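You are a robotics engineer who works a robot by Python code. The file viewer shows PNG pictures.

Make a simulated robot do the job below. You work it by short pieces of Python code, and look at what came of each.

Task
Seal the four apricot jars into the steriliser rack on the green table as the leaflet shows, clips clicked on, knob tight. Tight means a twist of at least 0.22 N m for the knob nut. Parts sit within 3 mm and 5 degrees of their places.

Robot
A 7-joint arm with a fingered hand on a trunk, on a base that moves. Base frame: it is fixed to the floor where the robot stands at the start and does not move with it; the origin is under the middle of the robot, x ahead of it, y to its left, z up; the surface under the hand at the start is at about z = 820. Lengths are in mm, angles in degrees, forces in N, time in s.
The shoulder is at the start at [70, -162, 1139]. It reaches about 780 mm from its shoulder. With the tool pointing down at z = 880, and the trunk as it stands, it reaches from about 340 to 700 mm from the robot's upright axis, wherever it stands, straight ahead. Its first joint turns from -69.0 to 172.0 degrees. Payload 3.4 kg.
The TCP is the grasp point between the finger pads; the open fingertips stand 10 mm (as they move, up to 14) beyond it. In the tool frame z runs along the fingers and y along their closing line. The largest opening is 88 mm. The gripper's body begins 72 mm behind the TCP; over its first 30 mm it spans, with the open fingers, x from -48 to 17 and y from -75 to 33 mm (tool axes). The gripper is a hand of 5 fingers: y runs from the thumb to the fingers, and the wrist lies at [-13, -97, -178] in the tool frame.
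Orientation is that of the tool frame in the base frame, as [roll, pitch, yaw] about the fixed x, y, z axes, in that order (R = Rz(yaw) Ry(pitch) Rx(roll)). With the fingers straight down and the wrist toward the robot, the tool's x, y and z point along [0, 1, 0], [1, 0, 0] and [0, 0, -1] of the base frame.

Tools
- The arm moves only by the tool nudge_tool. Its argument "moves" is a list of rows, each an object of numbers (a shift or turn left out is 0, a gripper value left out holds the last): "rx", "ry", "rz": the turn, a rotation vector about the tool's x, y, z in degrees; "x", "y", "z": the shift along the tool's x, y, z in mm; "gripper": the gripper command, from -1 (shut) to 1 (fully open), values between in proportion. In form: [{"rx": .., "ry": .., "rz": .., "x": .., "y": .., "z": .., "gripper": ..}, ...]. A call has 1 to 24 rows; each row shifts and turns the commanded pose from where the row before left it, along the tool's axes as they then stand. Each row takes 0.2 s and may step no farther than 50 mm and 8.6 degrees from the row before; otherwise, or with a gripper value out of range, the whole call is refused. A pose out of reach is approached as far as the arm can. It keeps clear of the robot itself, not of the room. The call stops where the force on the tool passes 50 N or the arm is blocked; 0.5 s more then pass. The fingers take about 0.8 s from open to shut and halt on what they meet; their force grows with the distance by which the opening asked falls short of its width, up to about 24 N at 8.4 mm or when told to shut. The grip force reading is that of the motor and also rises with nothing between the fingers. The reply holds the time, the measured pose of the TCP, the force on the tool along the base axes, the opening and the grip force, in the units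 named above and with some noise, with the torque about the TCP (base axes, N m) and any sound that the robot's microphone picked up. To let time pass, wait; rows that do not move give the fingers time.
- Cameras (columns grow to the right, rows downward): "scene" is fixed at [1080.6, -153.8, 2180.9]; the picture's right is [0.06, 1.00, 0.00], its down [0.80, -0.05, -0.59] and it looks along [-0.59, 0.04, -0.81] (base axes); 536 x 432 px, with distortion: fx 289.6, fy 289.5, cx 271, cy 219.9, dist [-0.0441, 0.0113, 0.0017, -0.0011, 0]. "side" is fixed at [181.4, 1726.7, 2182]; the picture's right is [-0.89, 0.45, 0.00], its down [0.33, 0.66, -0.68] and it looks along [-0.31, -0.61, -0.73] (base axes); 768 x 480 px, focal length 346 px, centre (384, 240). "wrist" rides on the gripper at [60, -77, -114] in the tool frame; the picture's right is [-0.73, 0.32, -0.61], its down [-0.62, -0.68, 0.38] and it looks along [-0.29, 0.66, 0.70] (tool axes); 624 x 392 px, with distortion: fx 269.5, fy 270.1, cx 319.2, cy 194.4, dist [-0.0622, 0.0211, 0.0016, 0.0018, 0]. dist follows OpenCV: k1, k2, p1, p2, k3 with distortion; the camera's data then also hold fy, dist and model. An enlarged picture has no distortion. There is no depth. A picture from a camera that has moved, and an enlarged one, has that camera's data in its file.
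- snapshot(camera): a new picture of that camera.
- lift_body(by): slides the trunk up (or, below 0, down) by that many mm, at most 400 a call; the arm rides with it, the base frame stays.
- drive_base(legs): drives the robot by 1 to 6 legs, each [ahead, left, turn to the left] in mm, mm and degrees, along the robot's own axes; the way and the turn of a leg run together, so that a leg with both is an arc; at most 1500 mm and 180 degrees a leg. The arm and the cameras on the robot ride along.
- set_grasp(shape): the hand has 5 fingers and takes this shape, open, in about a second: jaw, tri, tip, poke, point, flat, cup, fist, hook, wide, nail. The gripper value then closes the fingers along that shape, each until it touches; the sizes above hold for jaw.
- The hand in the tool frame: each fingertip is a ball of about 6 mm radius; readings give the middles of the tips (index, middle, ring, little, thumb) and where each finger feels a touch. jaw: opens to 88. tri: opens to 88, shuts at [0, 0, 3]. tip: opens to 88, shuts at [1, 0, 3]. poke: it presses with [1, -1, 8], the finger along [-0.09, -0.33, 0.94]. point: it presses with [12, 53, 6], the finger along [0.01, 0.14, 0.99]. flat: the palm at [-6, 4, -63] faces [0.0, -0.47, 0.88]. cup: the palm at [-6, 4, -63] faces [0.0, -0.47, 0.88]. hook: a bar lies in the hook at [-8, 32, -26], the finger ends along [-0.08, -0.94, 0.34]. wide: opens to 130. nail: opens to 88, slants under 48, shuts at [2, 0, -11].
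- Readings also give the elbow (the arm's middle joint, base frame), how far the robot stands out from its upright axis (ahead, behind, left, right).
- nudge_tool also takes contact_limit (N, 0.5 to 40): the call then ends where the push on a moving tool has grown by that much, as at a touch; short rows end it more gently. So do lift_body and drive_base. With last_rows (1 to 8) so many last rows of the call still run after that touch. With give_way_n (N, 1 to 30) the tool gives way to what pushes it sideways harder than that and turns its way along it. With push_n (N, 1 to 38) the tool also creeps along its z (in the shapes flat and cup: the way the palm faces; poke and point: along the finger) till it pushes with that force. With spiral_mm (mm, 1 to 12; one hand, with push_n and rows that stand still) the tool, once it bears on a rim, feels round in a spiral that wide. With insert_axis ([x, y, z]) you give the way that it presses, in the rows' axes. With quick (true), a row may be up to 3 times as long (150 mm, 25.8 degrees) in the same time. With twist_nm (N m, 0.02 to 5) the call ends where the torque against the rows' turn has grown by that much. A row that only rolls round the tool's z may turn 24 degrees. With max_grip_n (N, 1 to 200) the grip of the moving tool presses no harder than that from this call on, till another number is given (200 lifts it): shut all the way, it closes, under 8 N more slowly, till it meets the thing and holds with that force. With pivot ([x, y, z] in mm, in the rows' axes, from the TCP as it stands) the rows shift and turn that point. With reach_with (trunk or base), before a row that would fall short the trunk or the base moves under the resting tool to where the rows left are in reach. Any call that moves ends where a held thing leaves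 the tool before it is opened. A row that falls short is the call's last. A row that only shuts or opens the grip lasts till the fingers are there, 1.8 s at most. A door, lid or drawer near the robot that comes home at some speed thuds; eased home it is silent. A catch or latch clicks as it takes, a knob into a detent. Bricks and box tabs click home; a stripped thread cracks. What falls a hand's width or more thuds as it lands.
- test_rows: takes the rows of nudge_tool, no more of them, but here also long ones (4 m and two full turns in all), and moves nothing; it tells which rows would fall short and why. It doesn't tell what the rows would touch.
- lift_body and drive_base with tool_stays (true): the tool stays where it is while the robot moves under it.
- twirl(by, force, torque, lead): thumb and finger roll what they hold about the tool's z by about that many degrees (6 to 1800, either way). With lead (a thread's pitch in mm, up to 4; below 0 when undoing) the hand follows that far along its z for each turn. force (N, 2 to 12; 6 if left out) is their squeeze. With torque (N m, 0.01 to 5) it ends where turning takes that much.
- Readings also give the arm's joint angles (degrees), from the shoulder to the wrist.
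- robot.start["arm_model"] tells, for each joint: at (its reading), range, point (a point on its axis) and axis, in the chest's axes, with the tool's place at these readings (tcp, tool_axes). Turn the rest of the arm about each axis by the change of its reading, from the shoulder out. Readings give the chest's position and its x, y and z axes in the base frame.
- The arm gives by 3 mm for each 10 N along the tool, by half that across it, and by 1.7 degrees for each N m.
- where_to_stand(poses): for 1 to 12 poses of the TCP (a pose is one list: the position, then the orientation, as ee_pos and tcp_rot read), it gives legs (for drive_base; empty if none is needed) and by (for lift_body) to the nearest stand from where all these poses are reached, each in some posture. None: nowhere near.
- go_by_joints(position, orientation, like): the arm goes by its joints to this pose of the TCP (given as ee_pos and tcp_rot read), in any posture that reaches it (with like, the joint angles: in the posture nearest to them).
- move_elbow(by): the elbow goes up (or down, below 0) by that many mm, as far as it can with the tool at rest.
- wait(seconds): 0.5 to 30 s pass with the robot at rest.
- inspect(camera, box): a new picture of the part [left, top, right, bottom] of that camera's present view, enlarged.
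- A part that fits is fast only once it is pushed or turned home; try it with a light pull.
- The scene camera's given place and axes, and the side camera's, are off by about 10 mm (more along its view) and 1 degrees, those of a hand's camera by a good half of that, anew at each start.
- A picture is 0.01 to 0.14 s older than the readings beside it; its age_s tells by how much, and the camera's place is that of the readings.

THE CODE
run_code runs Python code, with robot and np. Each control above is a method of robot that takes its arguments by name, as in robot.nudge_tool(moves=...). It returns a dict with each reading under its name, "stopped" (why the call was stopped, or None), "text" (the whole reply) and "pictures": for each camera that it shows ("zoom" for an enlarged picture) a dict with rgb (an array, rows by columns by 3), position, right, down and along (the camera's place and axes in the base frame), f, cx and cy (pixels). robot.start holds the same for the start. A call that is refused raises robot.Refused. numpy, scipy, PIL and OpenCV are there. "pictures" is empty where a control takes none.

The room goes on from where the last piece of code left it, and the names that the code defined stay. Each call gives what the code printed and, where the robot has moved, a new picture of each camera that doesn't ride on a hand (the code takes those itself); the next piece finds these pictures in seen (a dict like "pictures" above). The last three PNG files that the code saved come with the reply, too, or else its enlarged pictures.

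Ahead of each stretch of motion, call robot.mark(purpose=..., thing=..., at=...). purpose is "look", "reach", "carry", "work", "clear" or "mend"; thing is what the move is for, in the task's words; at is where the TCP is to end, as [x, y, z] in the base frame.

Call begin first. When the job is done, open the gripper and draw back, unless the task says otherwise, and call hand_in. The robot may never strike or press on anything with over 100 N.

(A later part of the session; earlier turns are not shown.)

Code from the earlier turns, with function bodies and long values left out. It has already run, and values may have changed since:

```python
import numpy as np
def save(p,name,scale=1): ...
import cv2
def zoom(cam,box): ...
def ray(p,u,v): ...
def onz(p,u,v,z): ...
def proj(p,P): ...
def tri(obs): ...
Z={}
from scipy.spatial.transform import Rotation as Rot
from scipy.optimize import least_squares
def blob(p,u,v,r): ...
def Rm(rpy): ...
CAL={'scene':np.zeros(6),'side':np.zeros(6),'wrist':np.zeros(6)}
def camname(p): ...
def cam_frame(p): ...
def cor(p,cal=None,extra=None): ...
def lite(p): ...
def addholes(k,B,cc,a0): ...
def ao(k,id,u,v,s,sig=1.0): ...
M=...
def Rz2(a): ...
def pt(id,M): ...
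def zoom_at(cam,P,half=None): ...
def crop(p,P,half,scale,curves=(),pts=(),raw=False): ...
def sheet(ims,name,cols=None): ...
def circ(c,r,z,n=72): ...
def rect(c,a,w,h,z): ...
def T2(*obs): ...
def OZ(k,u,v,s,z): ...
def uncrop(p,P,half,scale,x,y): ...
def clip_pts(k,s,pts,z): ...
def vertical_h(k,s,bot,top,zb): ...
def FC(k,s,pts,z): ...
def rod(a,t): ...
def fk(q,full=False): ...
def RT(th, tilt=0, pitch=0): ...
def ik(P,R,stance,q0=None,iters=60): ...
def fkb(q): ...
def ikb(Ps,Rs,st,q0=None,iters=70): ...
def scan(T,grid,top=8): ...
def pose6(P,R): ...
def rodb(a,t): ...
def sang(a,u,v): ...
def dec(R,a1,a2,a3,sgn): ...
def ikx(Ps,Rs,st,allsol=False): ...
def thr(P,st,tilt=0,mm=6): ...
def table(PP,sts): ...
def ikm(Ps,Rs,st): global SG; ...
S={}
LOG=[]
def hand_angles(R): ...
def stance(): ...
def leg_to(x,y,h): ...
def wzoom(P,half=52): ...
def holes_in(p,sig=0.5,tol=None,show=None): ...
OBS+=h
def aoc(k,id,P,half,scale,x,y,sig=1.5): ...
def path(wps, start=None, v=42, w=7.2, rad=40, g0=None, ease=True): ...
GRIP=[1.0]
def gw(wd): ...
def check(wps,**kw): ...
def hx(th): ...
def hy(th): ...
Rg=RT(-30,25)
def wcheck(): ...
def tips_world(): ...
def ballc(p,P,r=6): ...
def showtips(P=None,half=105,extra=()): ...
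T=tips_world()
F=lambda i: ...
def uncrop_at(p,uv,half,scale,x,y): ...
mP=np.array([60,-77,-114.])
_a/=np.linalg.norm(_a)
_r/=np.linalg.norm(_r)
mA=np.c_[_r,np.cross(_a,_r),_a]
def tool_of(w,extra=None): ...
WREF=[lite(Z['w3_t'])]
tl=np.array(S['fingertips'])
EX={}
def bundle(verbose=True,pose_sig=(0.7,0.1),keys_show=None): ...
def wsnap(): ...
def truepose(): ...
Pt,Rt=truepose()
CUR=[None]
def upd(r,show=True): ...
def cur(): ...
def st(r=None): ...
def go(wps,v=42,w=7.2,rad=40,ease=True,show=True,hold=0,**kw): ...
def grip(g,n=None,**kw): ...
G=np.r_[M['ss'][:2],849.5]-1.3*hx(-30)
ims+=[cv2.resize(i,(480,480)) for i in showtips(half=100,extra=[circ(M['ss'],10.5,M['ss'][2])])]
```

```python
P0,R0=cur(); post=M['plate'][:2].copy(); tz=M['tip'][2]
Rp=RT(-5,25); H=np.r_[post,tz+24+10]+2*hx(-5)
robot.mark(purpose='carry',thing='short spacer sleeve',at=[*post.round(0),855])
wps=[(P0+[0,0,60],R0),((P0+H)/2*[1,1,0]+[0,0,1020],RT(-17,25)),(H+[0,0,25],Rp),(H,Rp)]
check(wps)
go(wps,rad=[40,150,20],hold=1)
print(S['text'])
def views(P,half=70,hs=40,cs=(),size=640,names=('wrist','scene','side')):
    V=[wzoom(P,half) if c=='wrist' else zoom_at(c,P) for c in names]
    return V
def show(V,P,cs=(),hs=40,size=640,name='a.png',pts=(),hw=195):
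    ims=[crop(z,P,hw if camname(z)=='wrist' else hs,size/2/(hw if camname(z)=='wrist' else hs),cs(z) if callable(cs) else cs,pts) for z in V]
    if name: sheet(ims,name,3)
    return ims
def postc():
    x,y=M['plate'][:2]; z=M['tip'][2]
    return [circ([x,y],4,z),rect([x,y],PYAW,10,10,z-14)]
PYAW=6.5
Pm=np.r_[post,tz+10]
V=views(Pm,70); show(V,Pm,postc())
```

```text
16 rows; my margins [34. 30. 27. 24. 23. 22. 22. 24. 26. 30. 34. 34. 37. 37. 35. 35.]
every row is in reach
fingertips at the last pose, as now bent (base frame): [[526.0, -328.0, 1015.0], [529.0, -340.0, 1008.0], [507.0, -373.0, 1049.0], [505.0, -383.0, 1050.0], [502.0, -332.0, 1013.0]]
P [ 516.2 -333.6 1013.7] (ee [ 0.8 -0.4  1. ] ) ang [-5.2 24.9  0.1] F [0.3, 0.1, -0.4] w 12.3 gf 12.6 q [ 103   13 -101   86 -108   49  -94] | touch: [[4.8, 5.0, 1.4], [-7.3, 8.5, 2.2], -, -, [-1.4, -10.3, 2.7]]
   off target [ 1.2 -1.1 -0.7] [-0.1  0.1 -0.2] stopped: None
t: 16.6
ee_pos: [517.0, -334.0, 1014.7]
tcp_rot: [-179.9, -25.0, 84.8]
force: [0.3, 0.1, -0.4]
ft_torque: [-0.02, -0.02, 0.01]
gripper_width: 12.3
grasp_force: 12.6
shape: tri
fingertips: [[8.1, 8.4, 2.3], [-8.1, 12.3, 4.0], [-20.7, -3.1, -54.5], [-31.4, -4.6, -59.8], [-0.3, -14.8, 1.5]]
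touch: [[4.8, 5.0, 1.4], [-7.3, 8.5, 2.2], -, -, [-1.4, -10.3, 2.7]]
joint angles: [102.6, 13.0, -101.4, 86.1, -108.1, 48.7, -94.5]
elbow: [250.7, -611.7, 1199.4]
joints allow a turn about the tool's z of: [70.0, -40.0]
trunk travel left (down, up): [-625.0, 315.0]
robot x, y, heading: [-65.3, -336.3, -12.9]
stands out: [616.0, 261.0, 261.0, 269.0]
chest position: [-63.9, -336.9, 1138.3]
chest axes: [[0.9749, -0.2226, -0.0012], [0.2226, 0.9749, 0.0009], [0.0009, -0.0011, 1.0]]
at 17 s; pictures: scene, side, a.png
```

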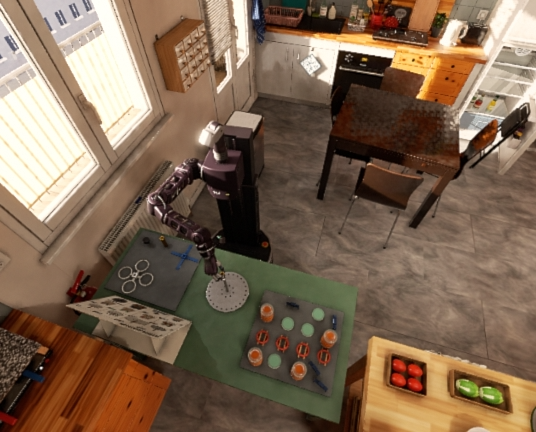

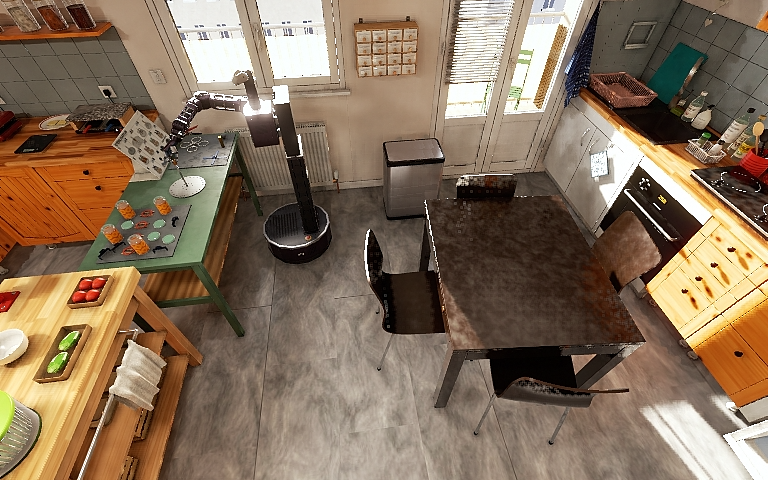

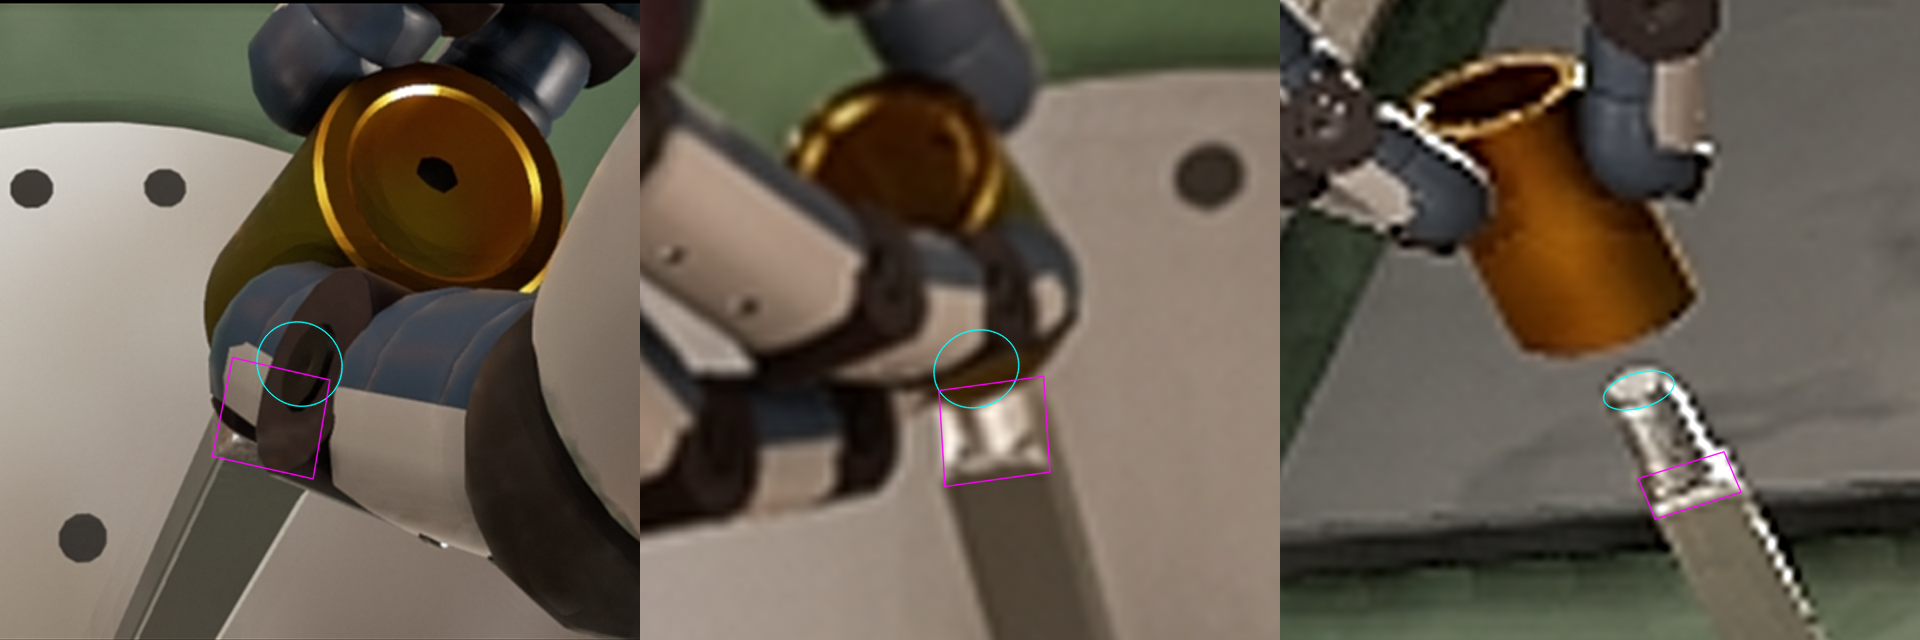

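```python
def circ3(c,R,r,n=90):
    t=np.linspace(0,2*np.pi,n+1)[:,None]; return c+r*(np.cos(t)*R[:,0]+np.sin(t)*R[:,1])
def tiltR(a,b,yaw=0): return Rot.from_rotvec([a,b,0],degrees=True).as_matrix()@Rot.from_euler('z',yaw,degrees=True).as_matrix()
def sil(c0,c1,r,campos):
    a=(c1-c0)/np.linalg.norm(c1-c0); d=campos-c0; d-=a*(d@a); D=np.linalg.norm(d); d/=D; e=np.cross(a,d); k=r/D; s=np.sqrt(1-k*k)
    return [np.linspace(c0+r*(k*d+g*s*e),c1+r*(k*d+g*s*e),12) for g in(1,-1)]
def pdist(uv,poly):
    a=poly[:-1]; b=poly[1:]; ab=b-a; t=np.clip(((uv[:,None]-a)*ab).sum(-1)/((ab**2).sum(-1)+1e-12),0,1); d=uv[:,None]-(a+t[...,None]*ab); n=np.linalg.norm(d,axis=-1); i=n.argmin(1); k=np.arange(len(uv))
    return n[k,i]*np.sign(ab[i,0]*d[k,i,1]-ab[i,1]*d[k,i,0])
def unsheet(V,P,i,pts,hs=40,size=640,hw=195,cols=3):
    h=hw if camname(V[i])=='wrist' else hs
    return np.array([uncrop(V[i],P,h,size/2/h,x-size*(i%cols),y-size*(i//cols)) for x,y in pts])
def corx(p): return cor(p,extra=EX.get(tuple(p['position'])))
def fitpts(model,data,x0,prior=None):
    qs=[corx(d[0]) for d in data]; x0=np.array(x0,float)
    def res(x):
        out=[]
        for q,(p,names,uv) in zip(qs,data):
            m=model(x,q); names=names if isinstance(names,(list,tuple)) else [names]
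            ds=np.array([pdist(uv,proj(q,m[n])) for n in names]); d=ds[np.abs(ds).argmin(0),np.arange(len(uv))]
            out.append(d/(1.2 if q['cam']=='wrist' else .4))
        if prior is not None: out.append((x-x0)/np.array(prior))
        return np.concatenate(out)
    s=least_squares(res,x0,loss='soft_l1',f_scale=1.5); sd=np.sqrt(np.diag(np.linalg.pinv(s.jac.T@s.jac)))
    print('fit',s.x.round(2),'sd',sd.round(2),'rms',np.sqrt((s.fun**2).mean()).round(2)); return s.x
def sleeve(L,r=10.5):
    def m(x,q):
        R=tiltR(x[3],x[4]); b=x[:3]; t=b+L*R[:,2]; s=sil(b,t,r,q['position'])
        return {'top':circ3(t,R,r),'bot':circ3(b,R,r),'s0':s[0],'s1':s[1]}
    return m
u=lambda i,pts:unsheet(V,Pm,i,pts)
data=[(V[0],'top',u(0,[(314,165),(330,105),(420,62),(500,85),(555,160),(563,215),(345,250)])),(V[0],['s0','s1'],u(0,[(290,145),(250,197),(220,240)])),(V[0],'bot',u(0,[(205,300),(208,335)])),
(V[2],'top',u(2,[(1410,103),(1450,70),(1530,52),(1580,68),(1470,135),(1540,118)])),(V[2],['s0','s1'],u(2,[(1470,258),(1505,330),(1660,205),(1692,285)])),(V[2],'bot',u(2,[(1520,348),(1570,357),(1640,342),(1690,310)])),
(V[1],'top',u(1,[(790,160),(820,100),(895,72),(960,92),(1002,170)])),(V[1],['s0','s1'],u(1,[(1020,170),(1045,215)])),(V[1],'bot',u(1,[(1000,392),(1040,365),(935,403)]))]
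x=fitpts(sleeve(30),data,[*post,990,0,0]); print('post',post.round(2),tz)
show(V,Pm,lambda z:list(sleeve(30)(x,cor(z)).values()))
Z['w4_plate']=zoom('wrist',[150,150,400,392]); h=holes_in(Z['w4_plate']); save(Z['w4_plate'],'b.png',1.5)
```

```text
fit [ 513.77 -333.84  991.44    7.4     1.35] sd [0.21 0.24 0.15 0.57 0.55] rms 1.81
post [ 514.83 -334.47] 980.4100637417765
holes 19 median offset px [ 0.6 -0.7] f 417.2
at 17 s; pictures: a.png, b.png
```

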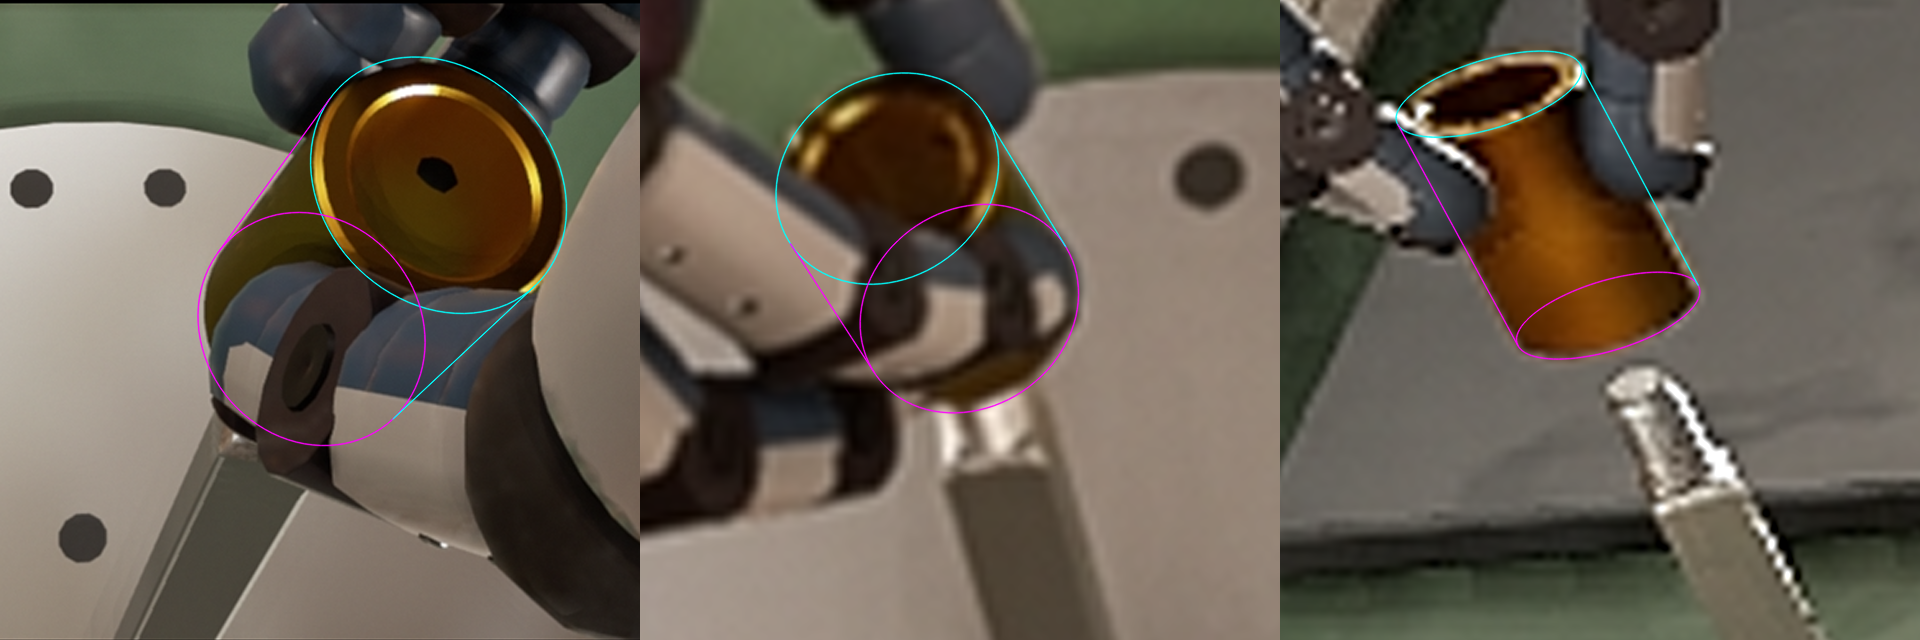

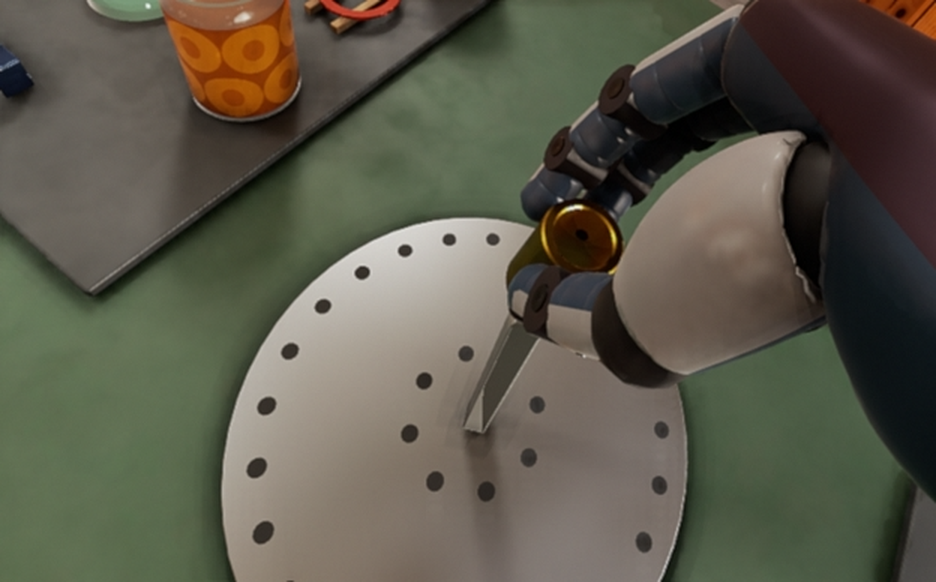

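```python
OBS+=h; bundle(keys_show=['plate','zt','tip']); post=M['plate'][:2].copy(); tz=M['tip'][2]
x=fitpts(sleeve(30,10.2),data,[*post,990,0,0])
Pt,Rt=truepose(); CUR[0]=(Pt,Rt)
HELD={}
def hold(c,Ro): 
    P,R=cur(); HELD['c']=R.T@(np.array(c)-P); HELD['R']=R.T@Ro; print('in hand',HELD['c'].round(2),HELD['R'][:,2].round(3))
def place_pose(c,yaw=None,th=None):
    # tool pose that stands the held thing upright with its reference point at c
    P,R=cur(); Ro=R@HELD['R']; a=np.cross(Ro[:,2],[0,0,1]); s=np.linalg.norm(a); D=Rot.from_rotvec(a/max(s,1e-9)*np.arcsin(s)).as_matrix(); R2=D@R; Ro=D@Ro
    if yaw is not None: R2=Rot.from_euler('z',yaw-np.degrees(np.arctan2(Ro[1,0],Ro[0,0])),degrees=True).as_matrix()@R2
    if th is not None: R2=Rot.from_euler('z',th-hand_angles(R2)[0],degrees=True).as_matrix()@R2
    return np.array(c)-R2@HELD['c'],R2
def held_now():
    P,R=cur(); Ro=R@HELD['R']; return P+R@HELD['c'],Ro
hold(x[:3],tiltR(x[3],x[4]))
A=place_pose([*post,tz+5]); B=place_pose([*post,tz-7])
go([A,B],v=8,w=4,rad=3,hold=1)
c,Ro=held_now(); print(c.round(2),Ro[:,2].round(3),post)
Pm=np.r_[post,tz]; V=views(Pm,70); x=np.r_[c,-np.degrees(Ro[1,2]),np.degrees(Ro[0,2])]
show(V,Pm,lambda z:list(sleeve(30,10.2)(x,cor(z)).values())+postc())
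```

```text
scene [  1.23  -7.95 -17.07  -0.22  -0.39  -1.39] [2.63 2.83 2.45 0.1  0.1  0.08]
side [-0.36  1.14 -0.88 -0.29 -0.21  0.04] [3.68 2.82 4.04 0.05 0.07 0.07]
wrist [ 3.38 -4.35 -5.52 -0.24 -0.07  0.17] [0.49 0.51 0.95 0.08 0.09 0.08]
plate [ 515.   -334.41  829.01  -16.02   91.93   29.97] [0.75 0.69 0.9  0.09 0.15 0.07]
zt [827.59] [1.03]
tip [ 514.97 -334.29  980.29] [0.8  0.75 1.25]
[[ 0.08 -0.06  0.34 -0.01 -0.01  0.01]
 [ 0.12 -0.11  0.03 -0.02 -0.02 -0.03]
 [-0.02 -0.3  -0.36  0.04 -0.03 -0.01]
 [ 0.16  0.32 -0.54 -0.01  0.05  0.01]
 [-0.33  0.13  0.46  0.02  0.01 -0.  ]]
fit [ 514.25 -333.45  991.63    7.59    0.15] sd [0.19 0.18 0.16 0.4  0.47] rms 1.54
in hand [-9.62 -1.49 20.33] [ 0.299  0.012 -0.954]
P [ 516.6 -331.9  995.1] (ee [ 0.1 -1.   0.4] ) ang [-5.3 17.6 -0.8] F [-0.6, -0.7, -0.9] w 12.7 gf 11.8 q [ 103    9 -104   85 -111   52  -94] | touch: [[4.3, 4.7, 2.1], [-6.9, 8.7, 3.0], -, -, [-0.1, -9.7, 2.1]]
   off target [ 0.1 -0.5 -0.5] [ 0.2 -0.1 -0.2] stopped: None
[ 515.17 -334.85  972.8 ] [-0.002 -0.003  1.   ] [ 515.00447568 -334.41464028]
at 18 s; pictures: scene, side, a.png
```

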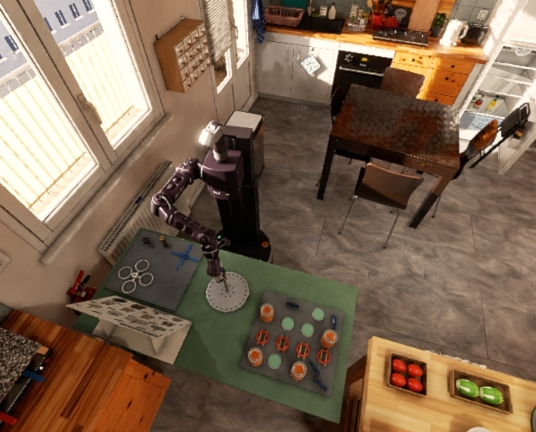

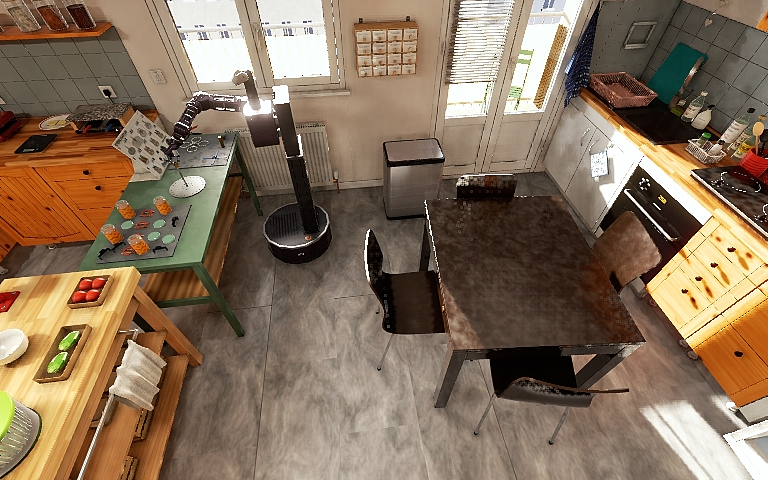

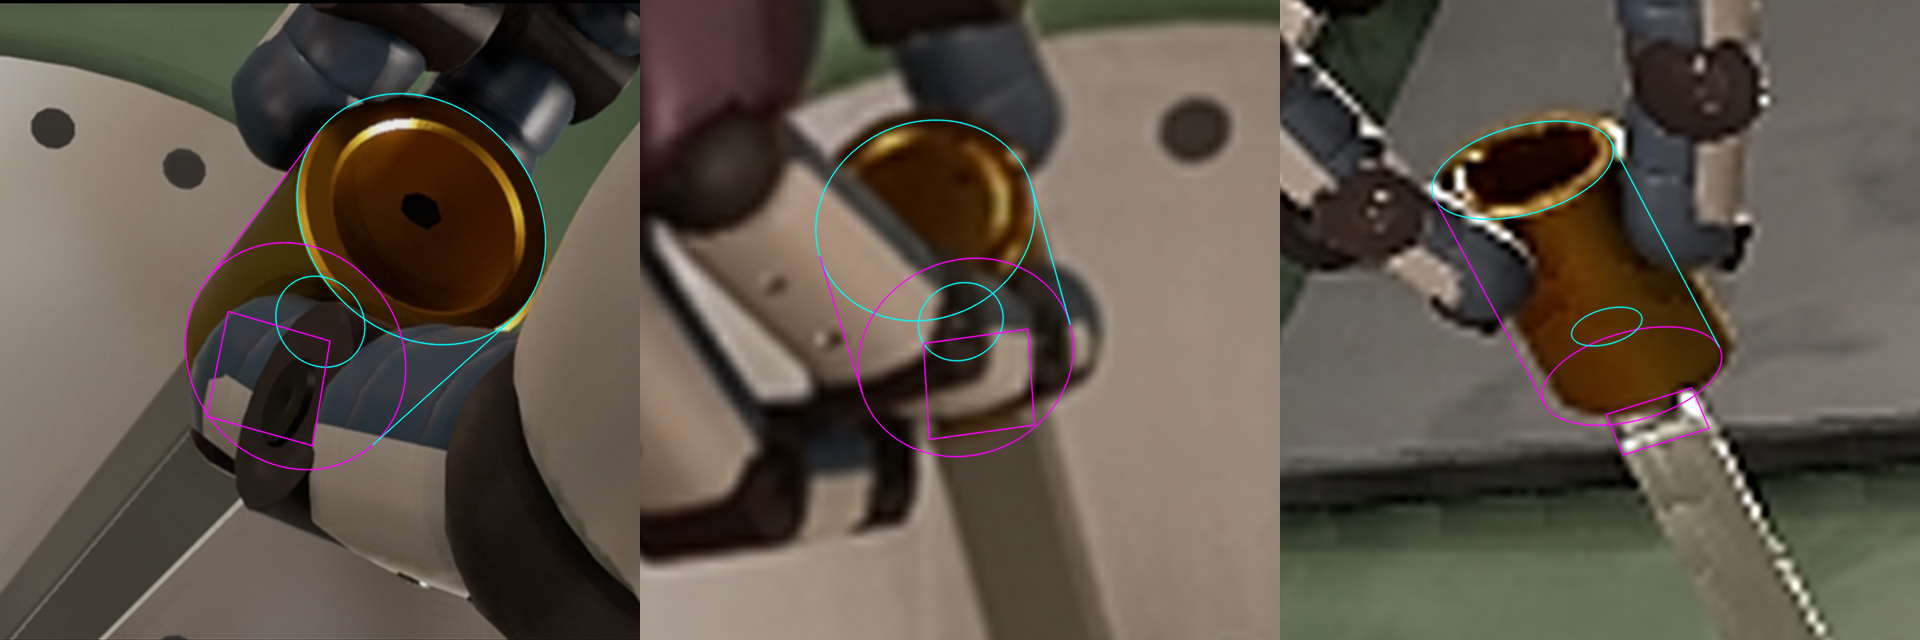

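```python
data=[(V[0],'top',u(0,[(298,190),(320,130),(400,94),(480,118),(535,190),(546,250),(330,282)])),(V[0],['s0','s1'],u(0,[(290,167),(250,220),(215,268)])),(V[0],'bot',u(0,[(188,325),(187,350)])),
(V[2],'top',u(2,[(1433,180),(1470,140),(1550,117),(1610,124),(1500,216),(1570,200)])),(V[2],['s0','s1'],u(2,[(1512,335),(1540,385),(1700,285),(1728,340)])),(V[2],'bot',u(2,[(1560,408),(1605,416),(1650,409),(1715,377)])),
(V[1],'top',u(1,[(848,155),(885,125),(935,115),(1000,138),(1036,210)])),(V[1],'bot',u(1,[(905,425),(950,436),(1000,430),(1040,408)]))]
def sleeve2(x,q):
    R=tiltR(x[3],x[4]); b=x[:3]; t=b+x[5]*R[:,2]; s=sil(b,t,x[6],q['position'])
    return {'top':circ3(t,R,x[6]),'bot':circ3(b,R,x[6]),'s0':s[0],'s1':s[1]}
x2=fitpts(sleeve2,data,[*x,29,10.4])
show(V,Pm,lambda z:list(sleeve2(x2,cor(z)).values())+postc())
```

```text
fit [ 514.04 -334.73  973.91    0.26    1.8    29.36   10.23] sd [0.22 0.15 0.26 0.36 0.58 0.34 0.08] rms 1.02
at 18 s; pictures: a.png
```

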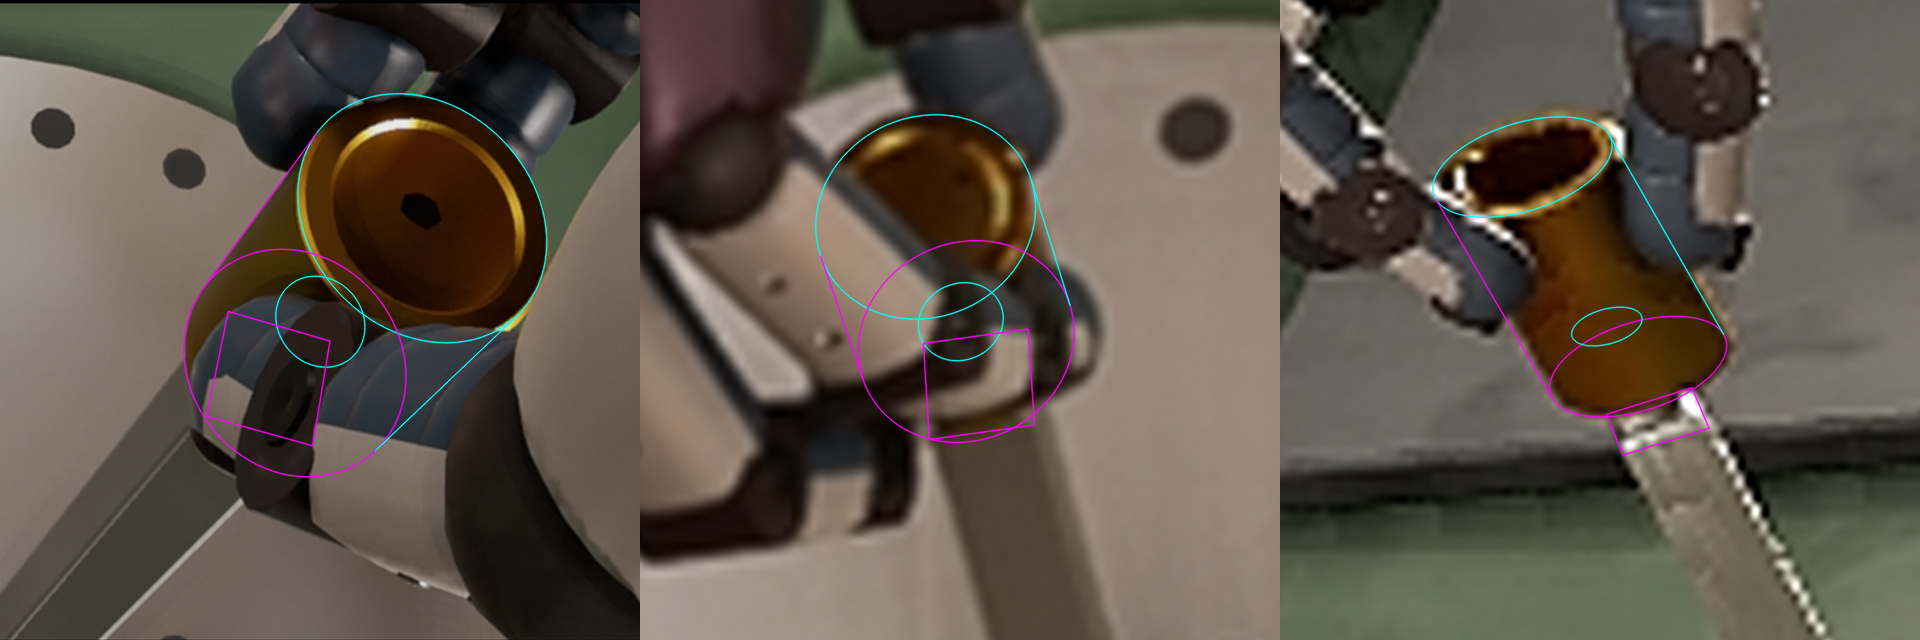

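```python
hold(x2[:3],tiltR(x2[3],x2[4]))
go([place_pose([*post,971]),place_pose([*post,925])],v=4,w=3,rad=1,contact_limit=4)
c,Ro=held_now(); print(c.round(2),Ro[:,2].round(3),post)
Pm=np.r_[post,tz-20]; V=views(Pm,110); x=np.r_[c,-np.degrees(Ro[1,2]),np.degrees(Ro[0,2])]
show(V,Pm,lambda z:list(sleeve(29.5,10.2)(x,cor(z)).values())+postc(),hs=70)
```

```text
in hand [-9.28 -2.61 19.27] [ 0.3    0.046 -0.953]
P [ 516.  -332.1  946.6] (ee [ 2.1 -1.1  0.3] ) ang [-5.1 17.2 -2.4] F [1.4, 0.0, -0.3] w 12.6 gf 8.8 q [  98    9 -107   86 -121   50  -88] | touch: [[4.7, 5.4, 1.9], [-7.2, 8.7, 3.0], -, -, [0.2, -10.2, 2.0]]
   off target [-0.9 -0.6  0.3] [-0.2  0.2  0.2] stopped: None
[ 514.01 -335.06  925.36] [0.003 0.004 1.   ] [ 515.00447568 -334.41464028]
at 21 s; pictures: scene, side, a.png
```

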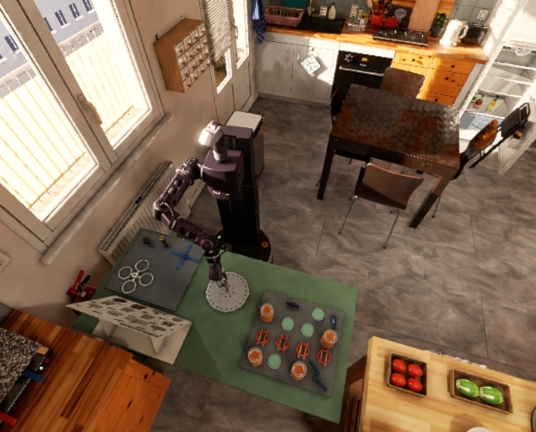

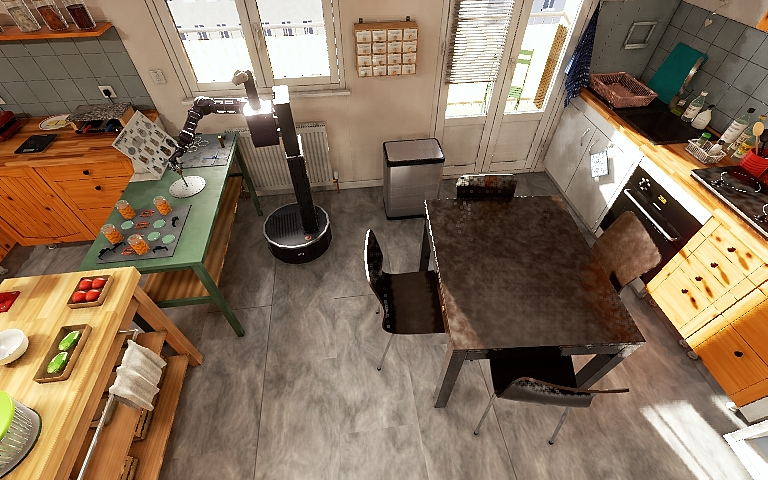

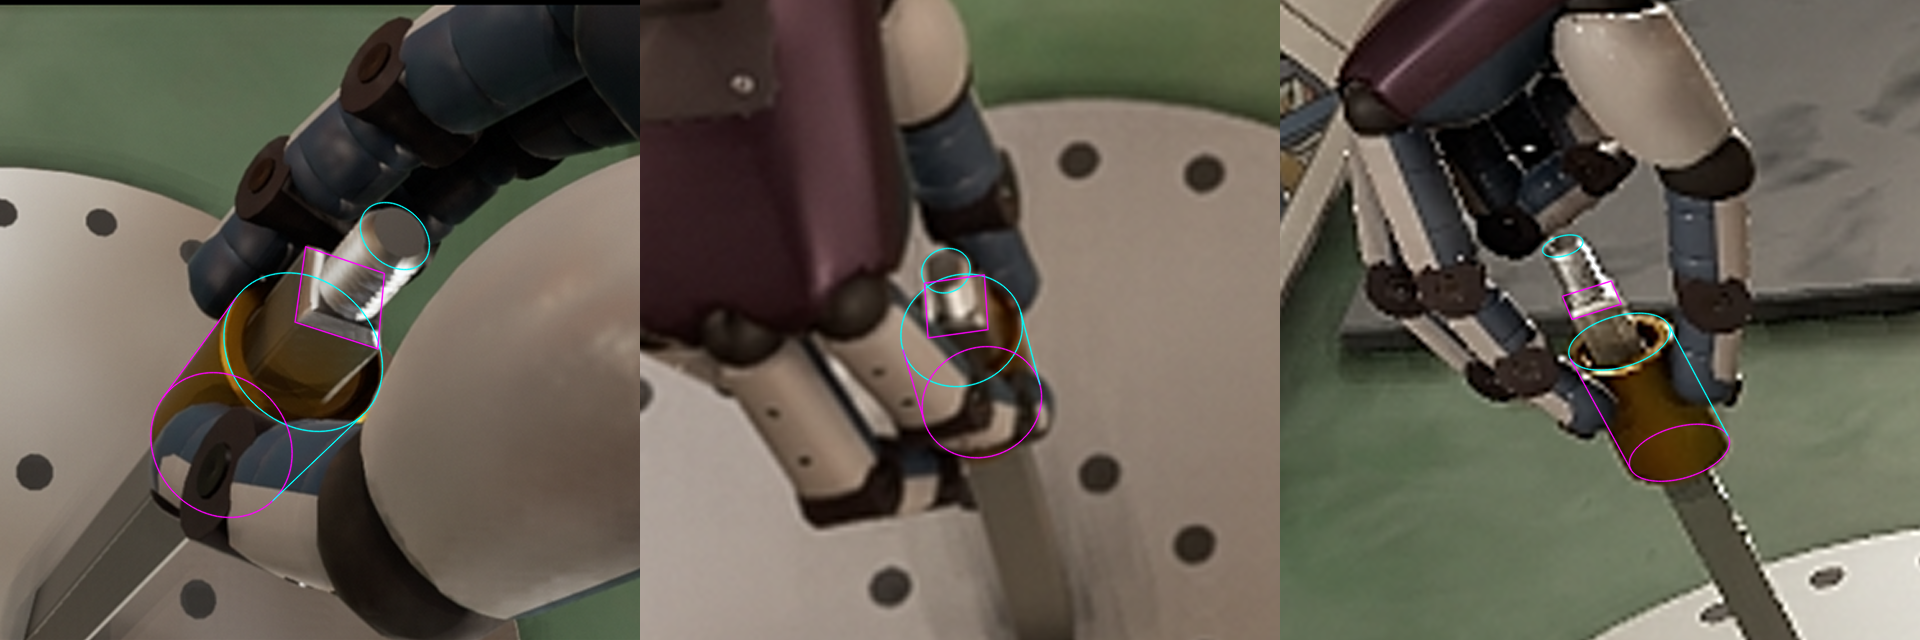

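```python
P,R=cur(); cg=R.T@(np.r_[post,P[2]-2]-P); print(cg.round(2))
R2=RT(-5,27,-2)
go([(np.r_[post,P[2]-2-14]-R2@cg,R2),(np.r_[post,846]-R2@cg,R2)],v=5,w=3,rad=2,contact_limit=4,max_grip_n=6)
Pm=np.r_[post,870]; V=views(Pm,130)
show(V,Pm,[circ(post,10.2,829),circ(post,10.2,859)],hs=90)
```

```text
[-2.9  -0.84  1.16]
P [ 516.1 -331.6  851. ] (ee [ 0.4 -0.5  1.5] ) ang [-6.  27.3 -1.5] F [0.2, 0.5, 0.4] w 13.0 gf 5.7 q [  83   11 -108   82 -137   38  -79] | touch: [[4.5, 5.2, 2.4], [-7.7, 7.7, 2.8], -, -, [0.1, -10.2, 2.1]] | stopped in row 22: the force on the tool changed by as much as was asked; the commanded pose now lies on the row's line, as far along as the tool got
   off target [0.1 0.9 2.7] [ 0.3  0.1 -0.1] stopped: stopped in row 22: the force on the tool changed by as much as was asked; the commanded pose now lies on the row's line, as far along as the tool got
at 26 s; pictures: scene, side, a.png
```

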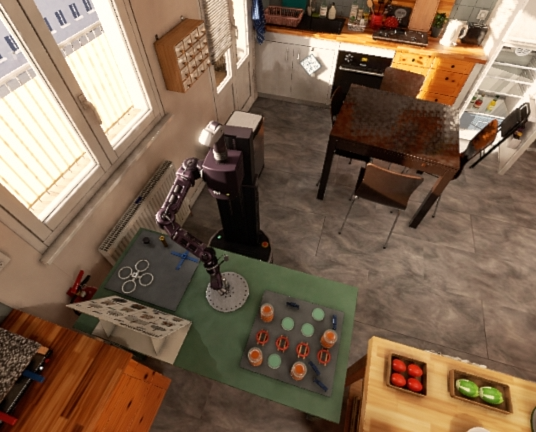

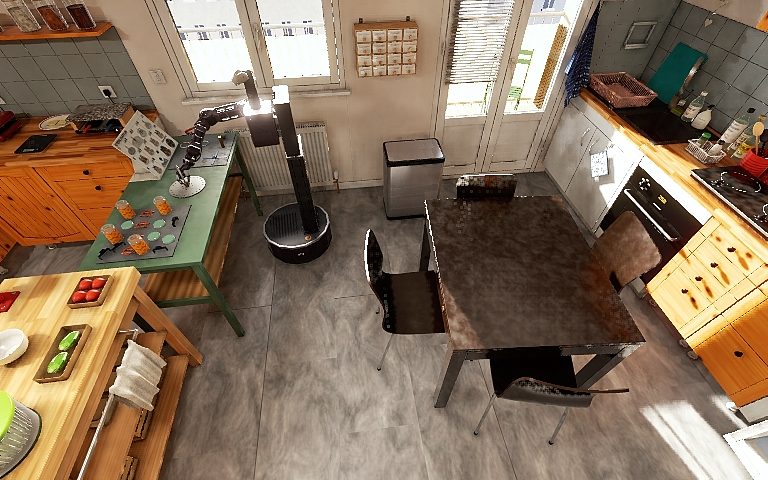

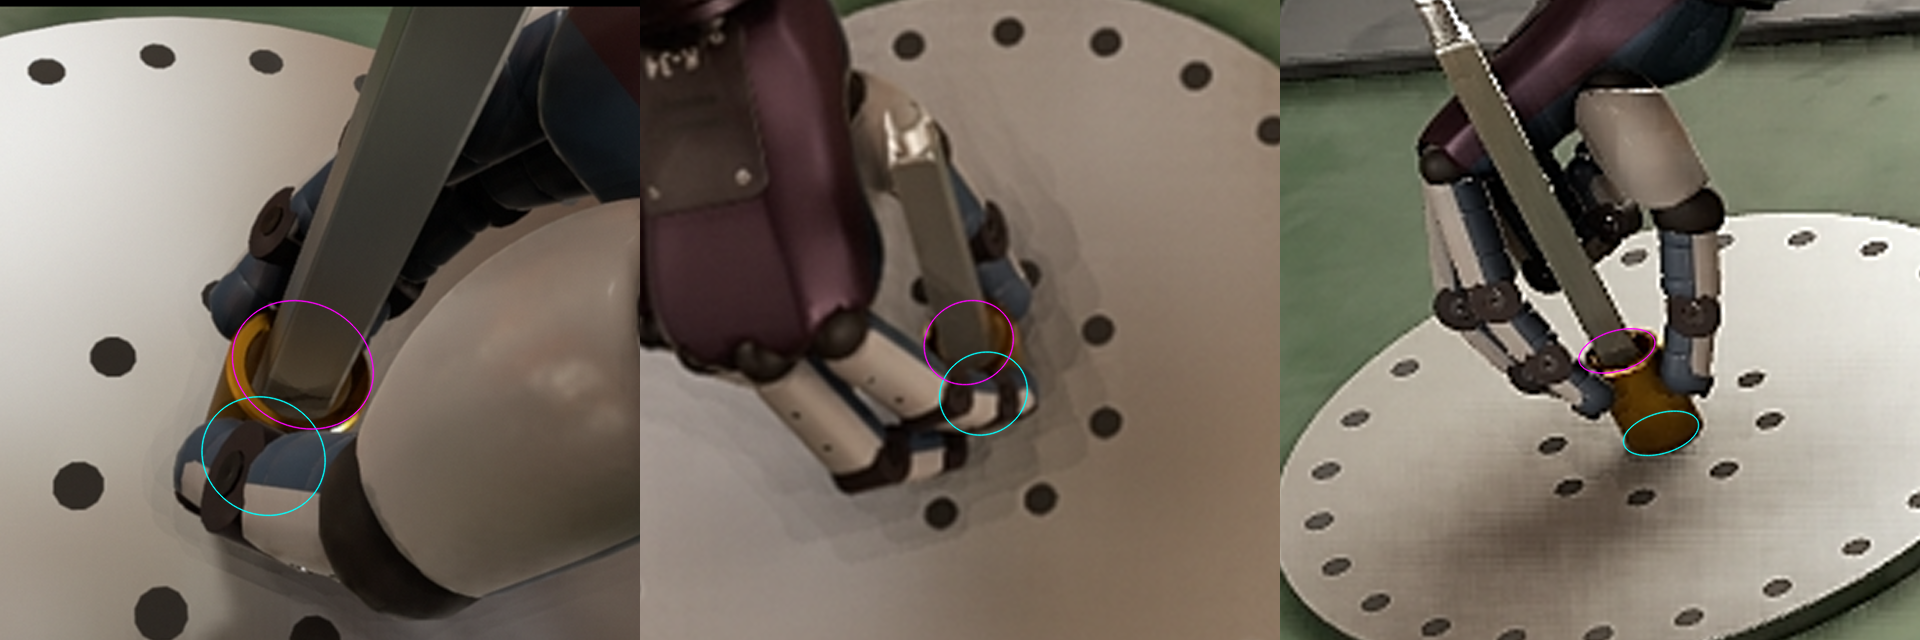

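```python
Z['w5']=zoom('wrist',[100,120,420,392]); h=holes_in(Z['w5'],sig=.6); OBS+=h
hs_=holes_in(zoom_at('scene',[*post,829]))
bundle(keys_show=['plate','zt','tip','hb','ls']); post=M['plate'][:2].copy(); tz=M['tip'][2]
P,R=cur(); hb=M['hb']
Rg=RT(-19.5,20); tipc=np.array([0.5,0,2.5]); G=np.r_[hb[:2],hb[2]-5.5]-Rg@tipc
print(ikm([G,G+[0,0,30]],[Rg]*2,stance()))
robot.mark(purpose='clear',thing='short spacer sleeve',at=(P-45*hx(-5)+[0,0,35]).round(0).tolist())
grip(gw(48),200)
wps=[(P-45*hx(-5)+[0,0,30],R),((P+G)/2*[1,1,0]+[0,0,930],RT(-12,23)),(G+[0,0,70],Rg),(G+[0,0,32],Rg)]
check(wps+[(G,Rg)])
```

```text
holes 14 median offset px [ 0.1 -0.6] f 368.9
holes 24 median offset px [ 0.  -0.1] f 1727.8
scene [  1.25  -7.96 -17.28  -0.22  -0.39  -1.38] [2.56 2.81 2.28 0.1  0.1  0.08]
side [-0.39  1.3  -1.21 -0.29 -0.21  0.05] [3.5  2.73 3.77 0.05 0.07 0.07]
wrist [ 3.38 -4.36 -5.58 -0.24 -0.07  0.17] [0.48 0.49 0.89 0.08 0.08 0.08]
plate [ 515.07 -334.38  829.03  -16.02   91.94   29.97] [0.69 0.61 0.86 0.08 0.14 0.06]
zt [827.6] [1.]
tip [ 515.03 -334.25  980.32] [0.74 0.68 1.22]
hb [ 419.2  -811.06  844.04] [0.79 0.87 0.93]
ls [ 241.72 -684.73  909.54] [0.83 0.93 1.03]
[[ 0.13 -0.03  0.34 -0.   -0.02 -0.  ]
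 [ 0.15 -0.1   0.03 -0.01 -0.02 -0.03]
 [ 0.   -0.3  -0.35  0.04 -0.03 -0.02]
 [ 0.17  0.31 -0.55 -0.01  0.05  0.01]
 [-0.28  0.16  0.45  0.03  0.01 -0.01]
 [-0.16 -0.07  0.   -0.01  0.01  0.03]]
(array([[  57.68696429,   62.13292868,  -67.70445307,   70.92462486,  -90.06723827,   38.65745406, -165.98778232],
       [  62.6064265 ,   64.24714981,  -70.26439765,   73.83695576,  -89.99468021,   41.26065802, -163.28783309]]), None, array([6.01221768, 8.71216691]))
P [ 514.8 -332.3  850. ] (ee [1.  0.1 0.9] ) ang [-6.  27.3 -1.4] F [-0.7, 0.0, 0.4] w 48.9 gf 0.0 q [  83   12 -108   82 -137   38  -78] | mean force: [0.52, 0.04, 0.41]
   tips [[8.2, 29.1, 2.9], [-7.0, 30.3, 3.2], [0.2, -30.7, 2.6]]
15 rows; my margins [29. 32. 35. 38. 41. 41. 42. 43. 43. 37. 27. 18. 10.  8.  6.]
every row is in reach
fingertips at the last pose, as now bent (base frame): [[453.0, -814.0, 842.0], [448.0, -827.0, 837.0], [404.0, -844.0, 879.0], [400.0, -853.0, 881.0], [393.0, -801.0, 839.0]]
at 28 s; pictures: scene, side, 152_zoom.png, 153_zoom.png
```

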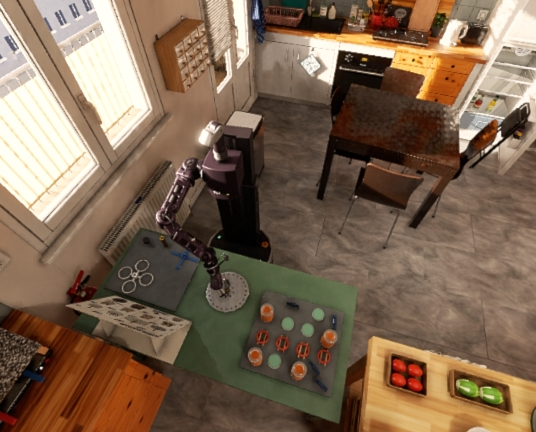

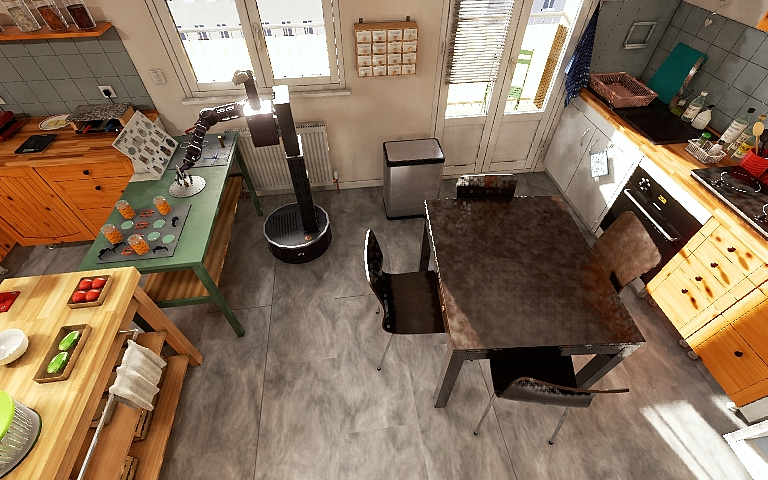

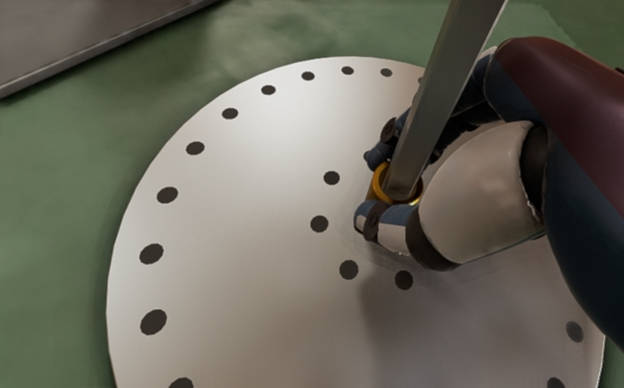

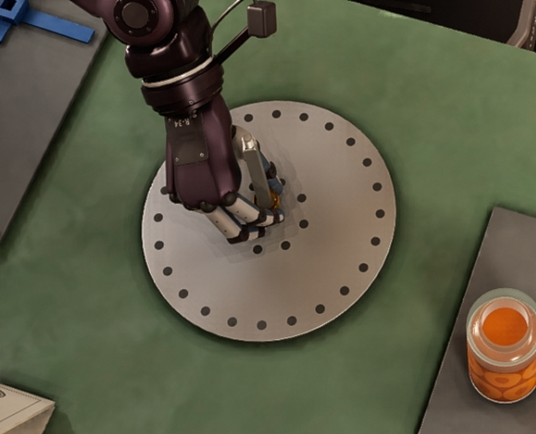

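```python
robot.mark(purpose='reach',thing='ring holder',at=G.round(0).tolist())
go(wps,rad=[25,150,25])
upd(robot.set_grasp(shape='tip')); GRIP[0]=1.0; print(S['fingertips'])
V=views(hb,80)
def hubm(x,q=None,L=16.4):
    # x: top centre, tilt a, b, yaw
    R=tiltR(x[3],x[4],x[5]); t=np.array(x[:3]); sq=lambda s,z:t+np.array([[-1,-1,0],[1,-1,0],[1,1,0],[-1,1,0],[-1,-1,0]])@R.T*s/2+z*R[:,2]
    return {'top':sq(24,0),'hole':sq(11,0),'bot':sq(24,-L)}
show(V,hb,list(hubm([*hb,0,0,-19.5]).values()),hs=30)
```

```text
P [ 418.3 -814.3  870.7] (ee [ 1.6 -1.2  1.8] ) ang [-19.4  20.2  -0.1] F [0.3, -0.4, -0.1] w 48.9 gf 0.1 q [  90   64 -113   74  -70   28 -167] | 
   off target [-0.5 -2.  -2. ] [ 0.1 -0.2  0.1] stopped: None
P [ 418.3 -814.3  871. ] (ee [ 1.6 -1.1  1.7] ) ang [-19.4  20.2  -0.1] F [0.0, -0.5, 0.2] w 85.9 gf 0.0 q [  90   64 -113   74  -70   28 -167] | 
[[0.2, 47.2, 1.5], [-7.0, -3.8, -38.2], [-20.6, -4.8, -46.3], [-30.9, -7.1, -52.1], [0.1, -50.0, 1.4]]
at 32 s; pictures: scene, side, a.png
```

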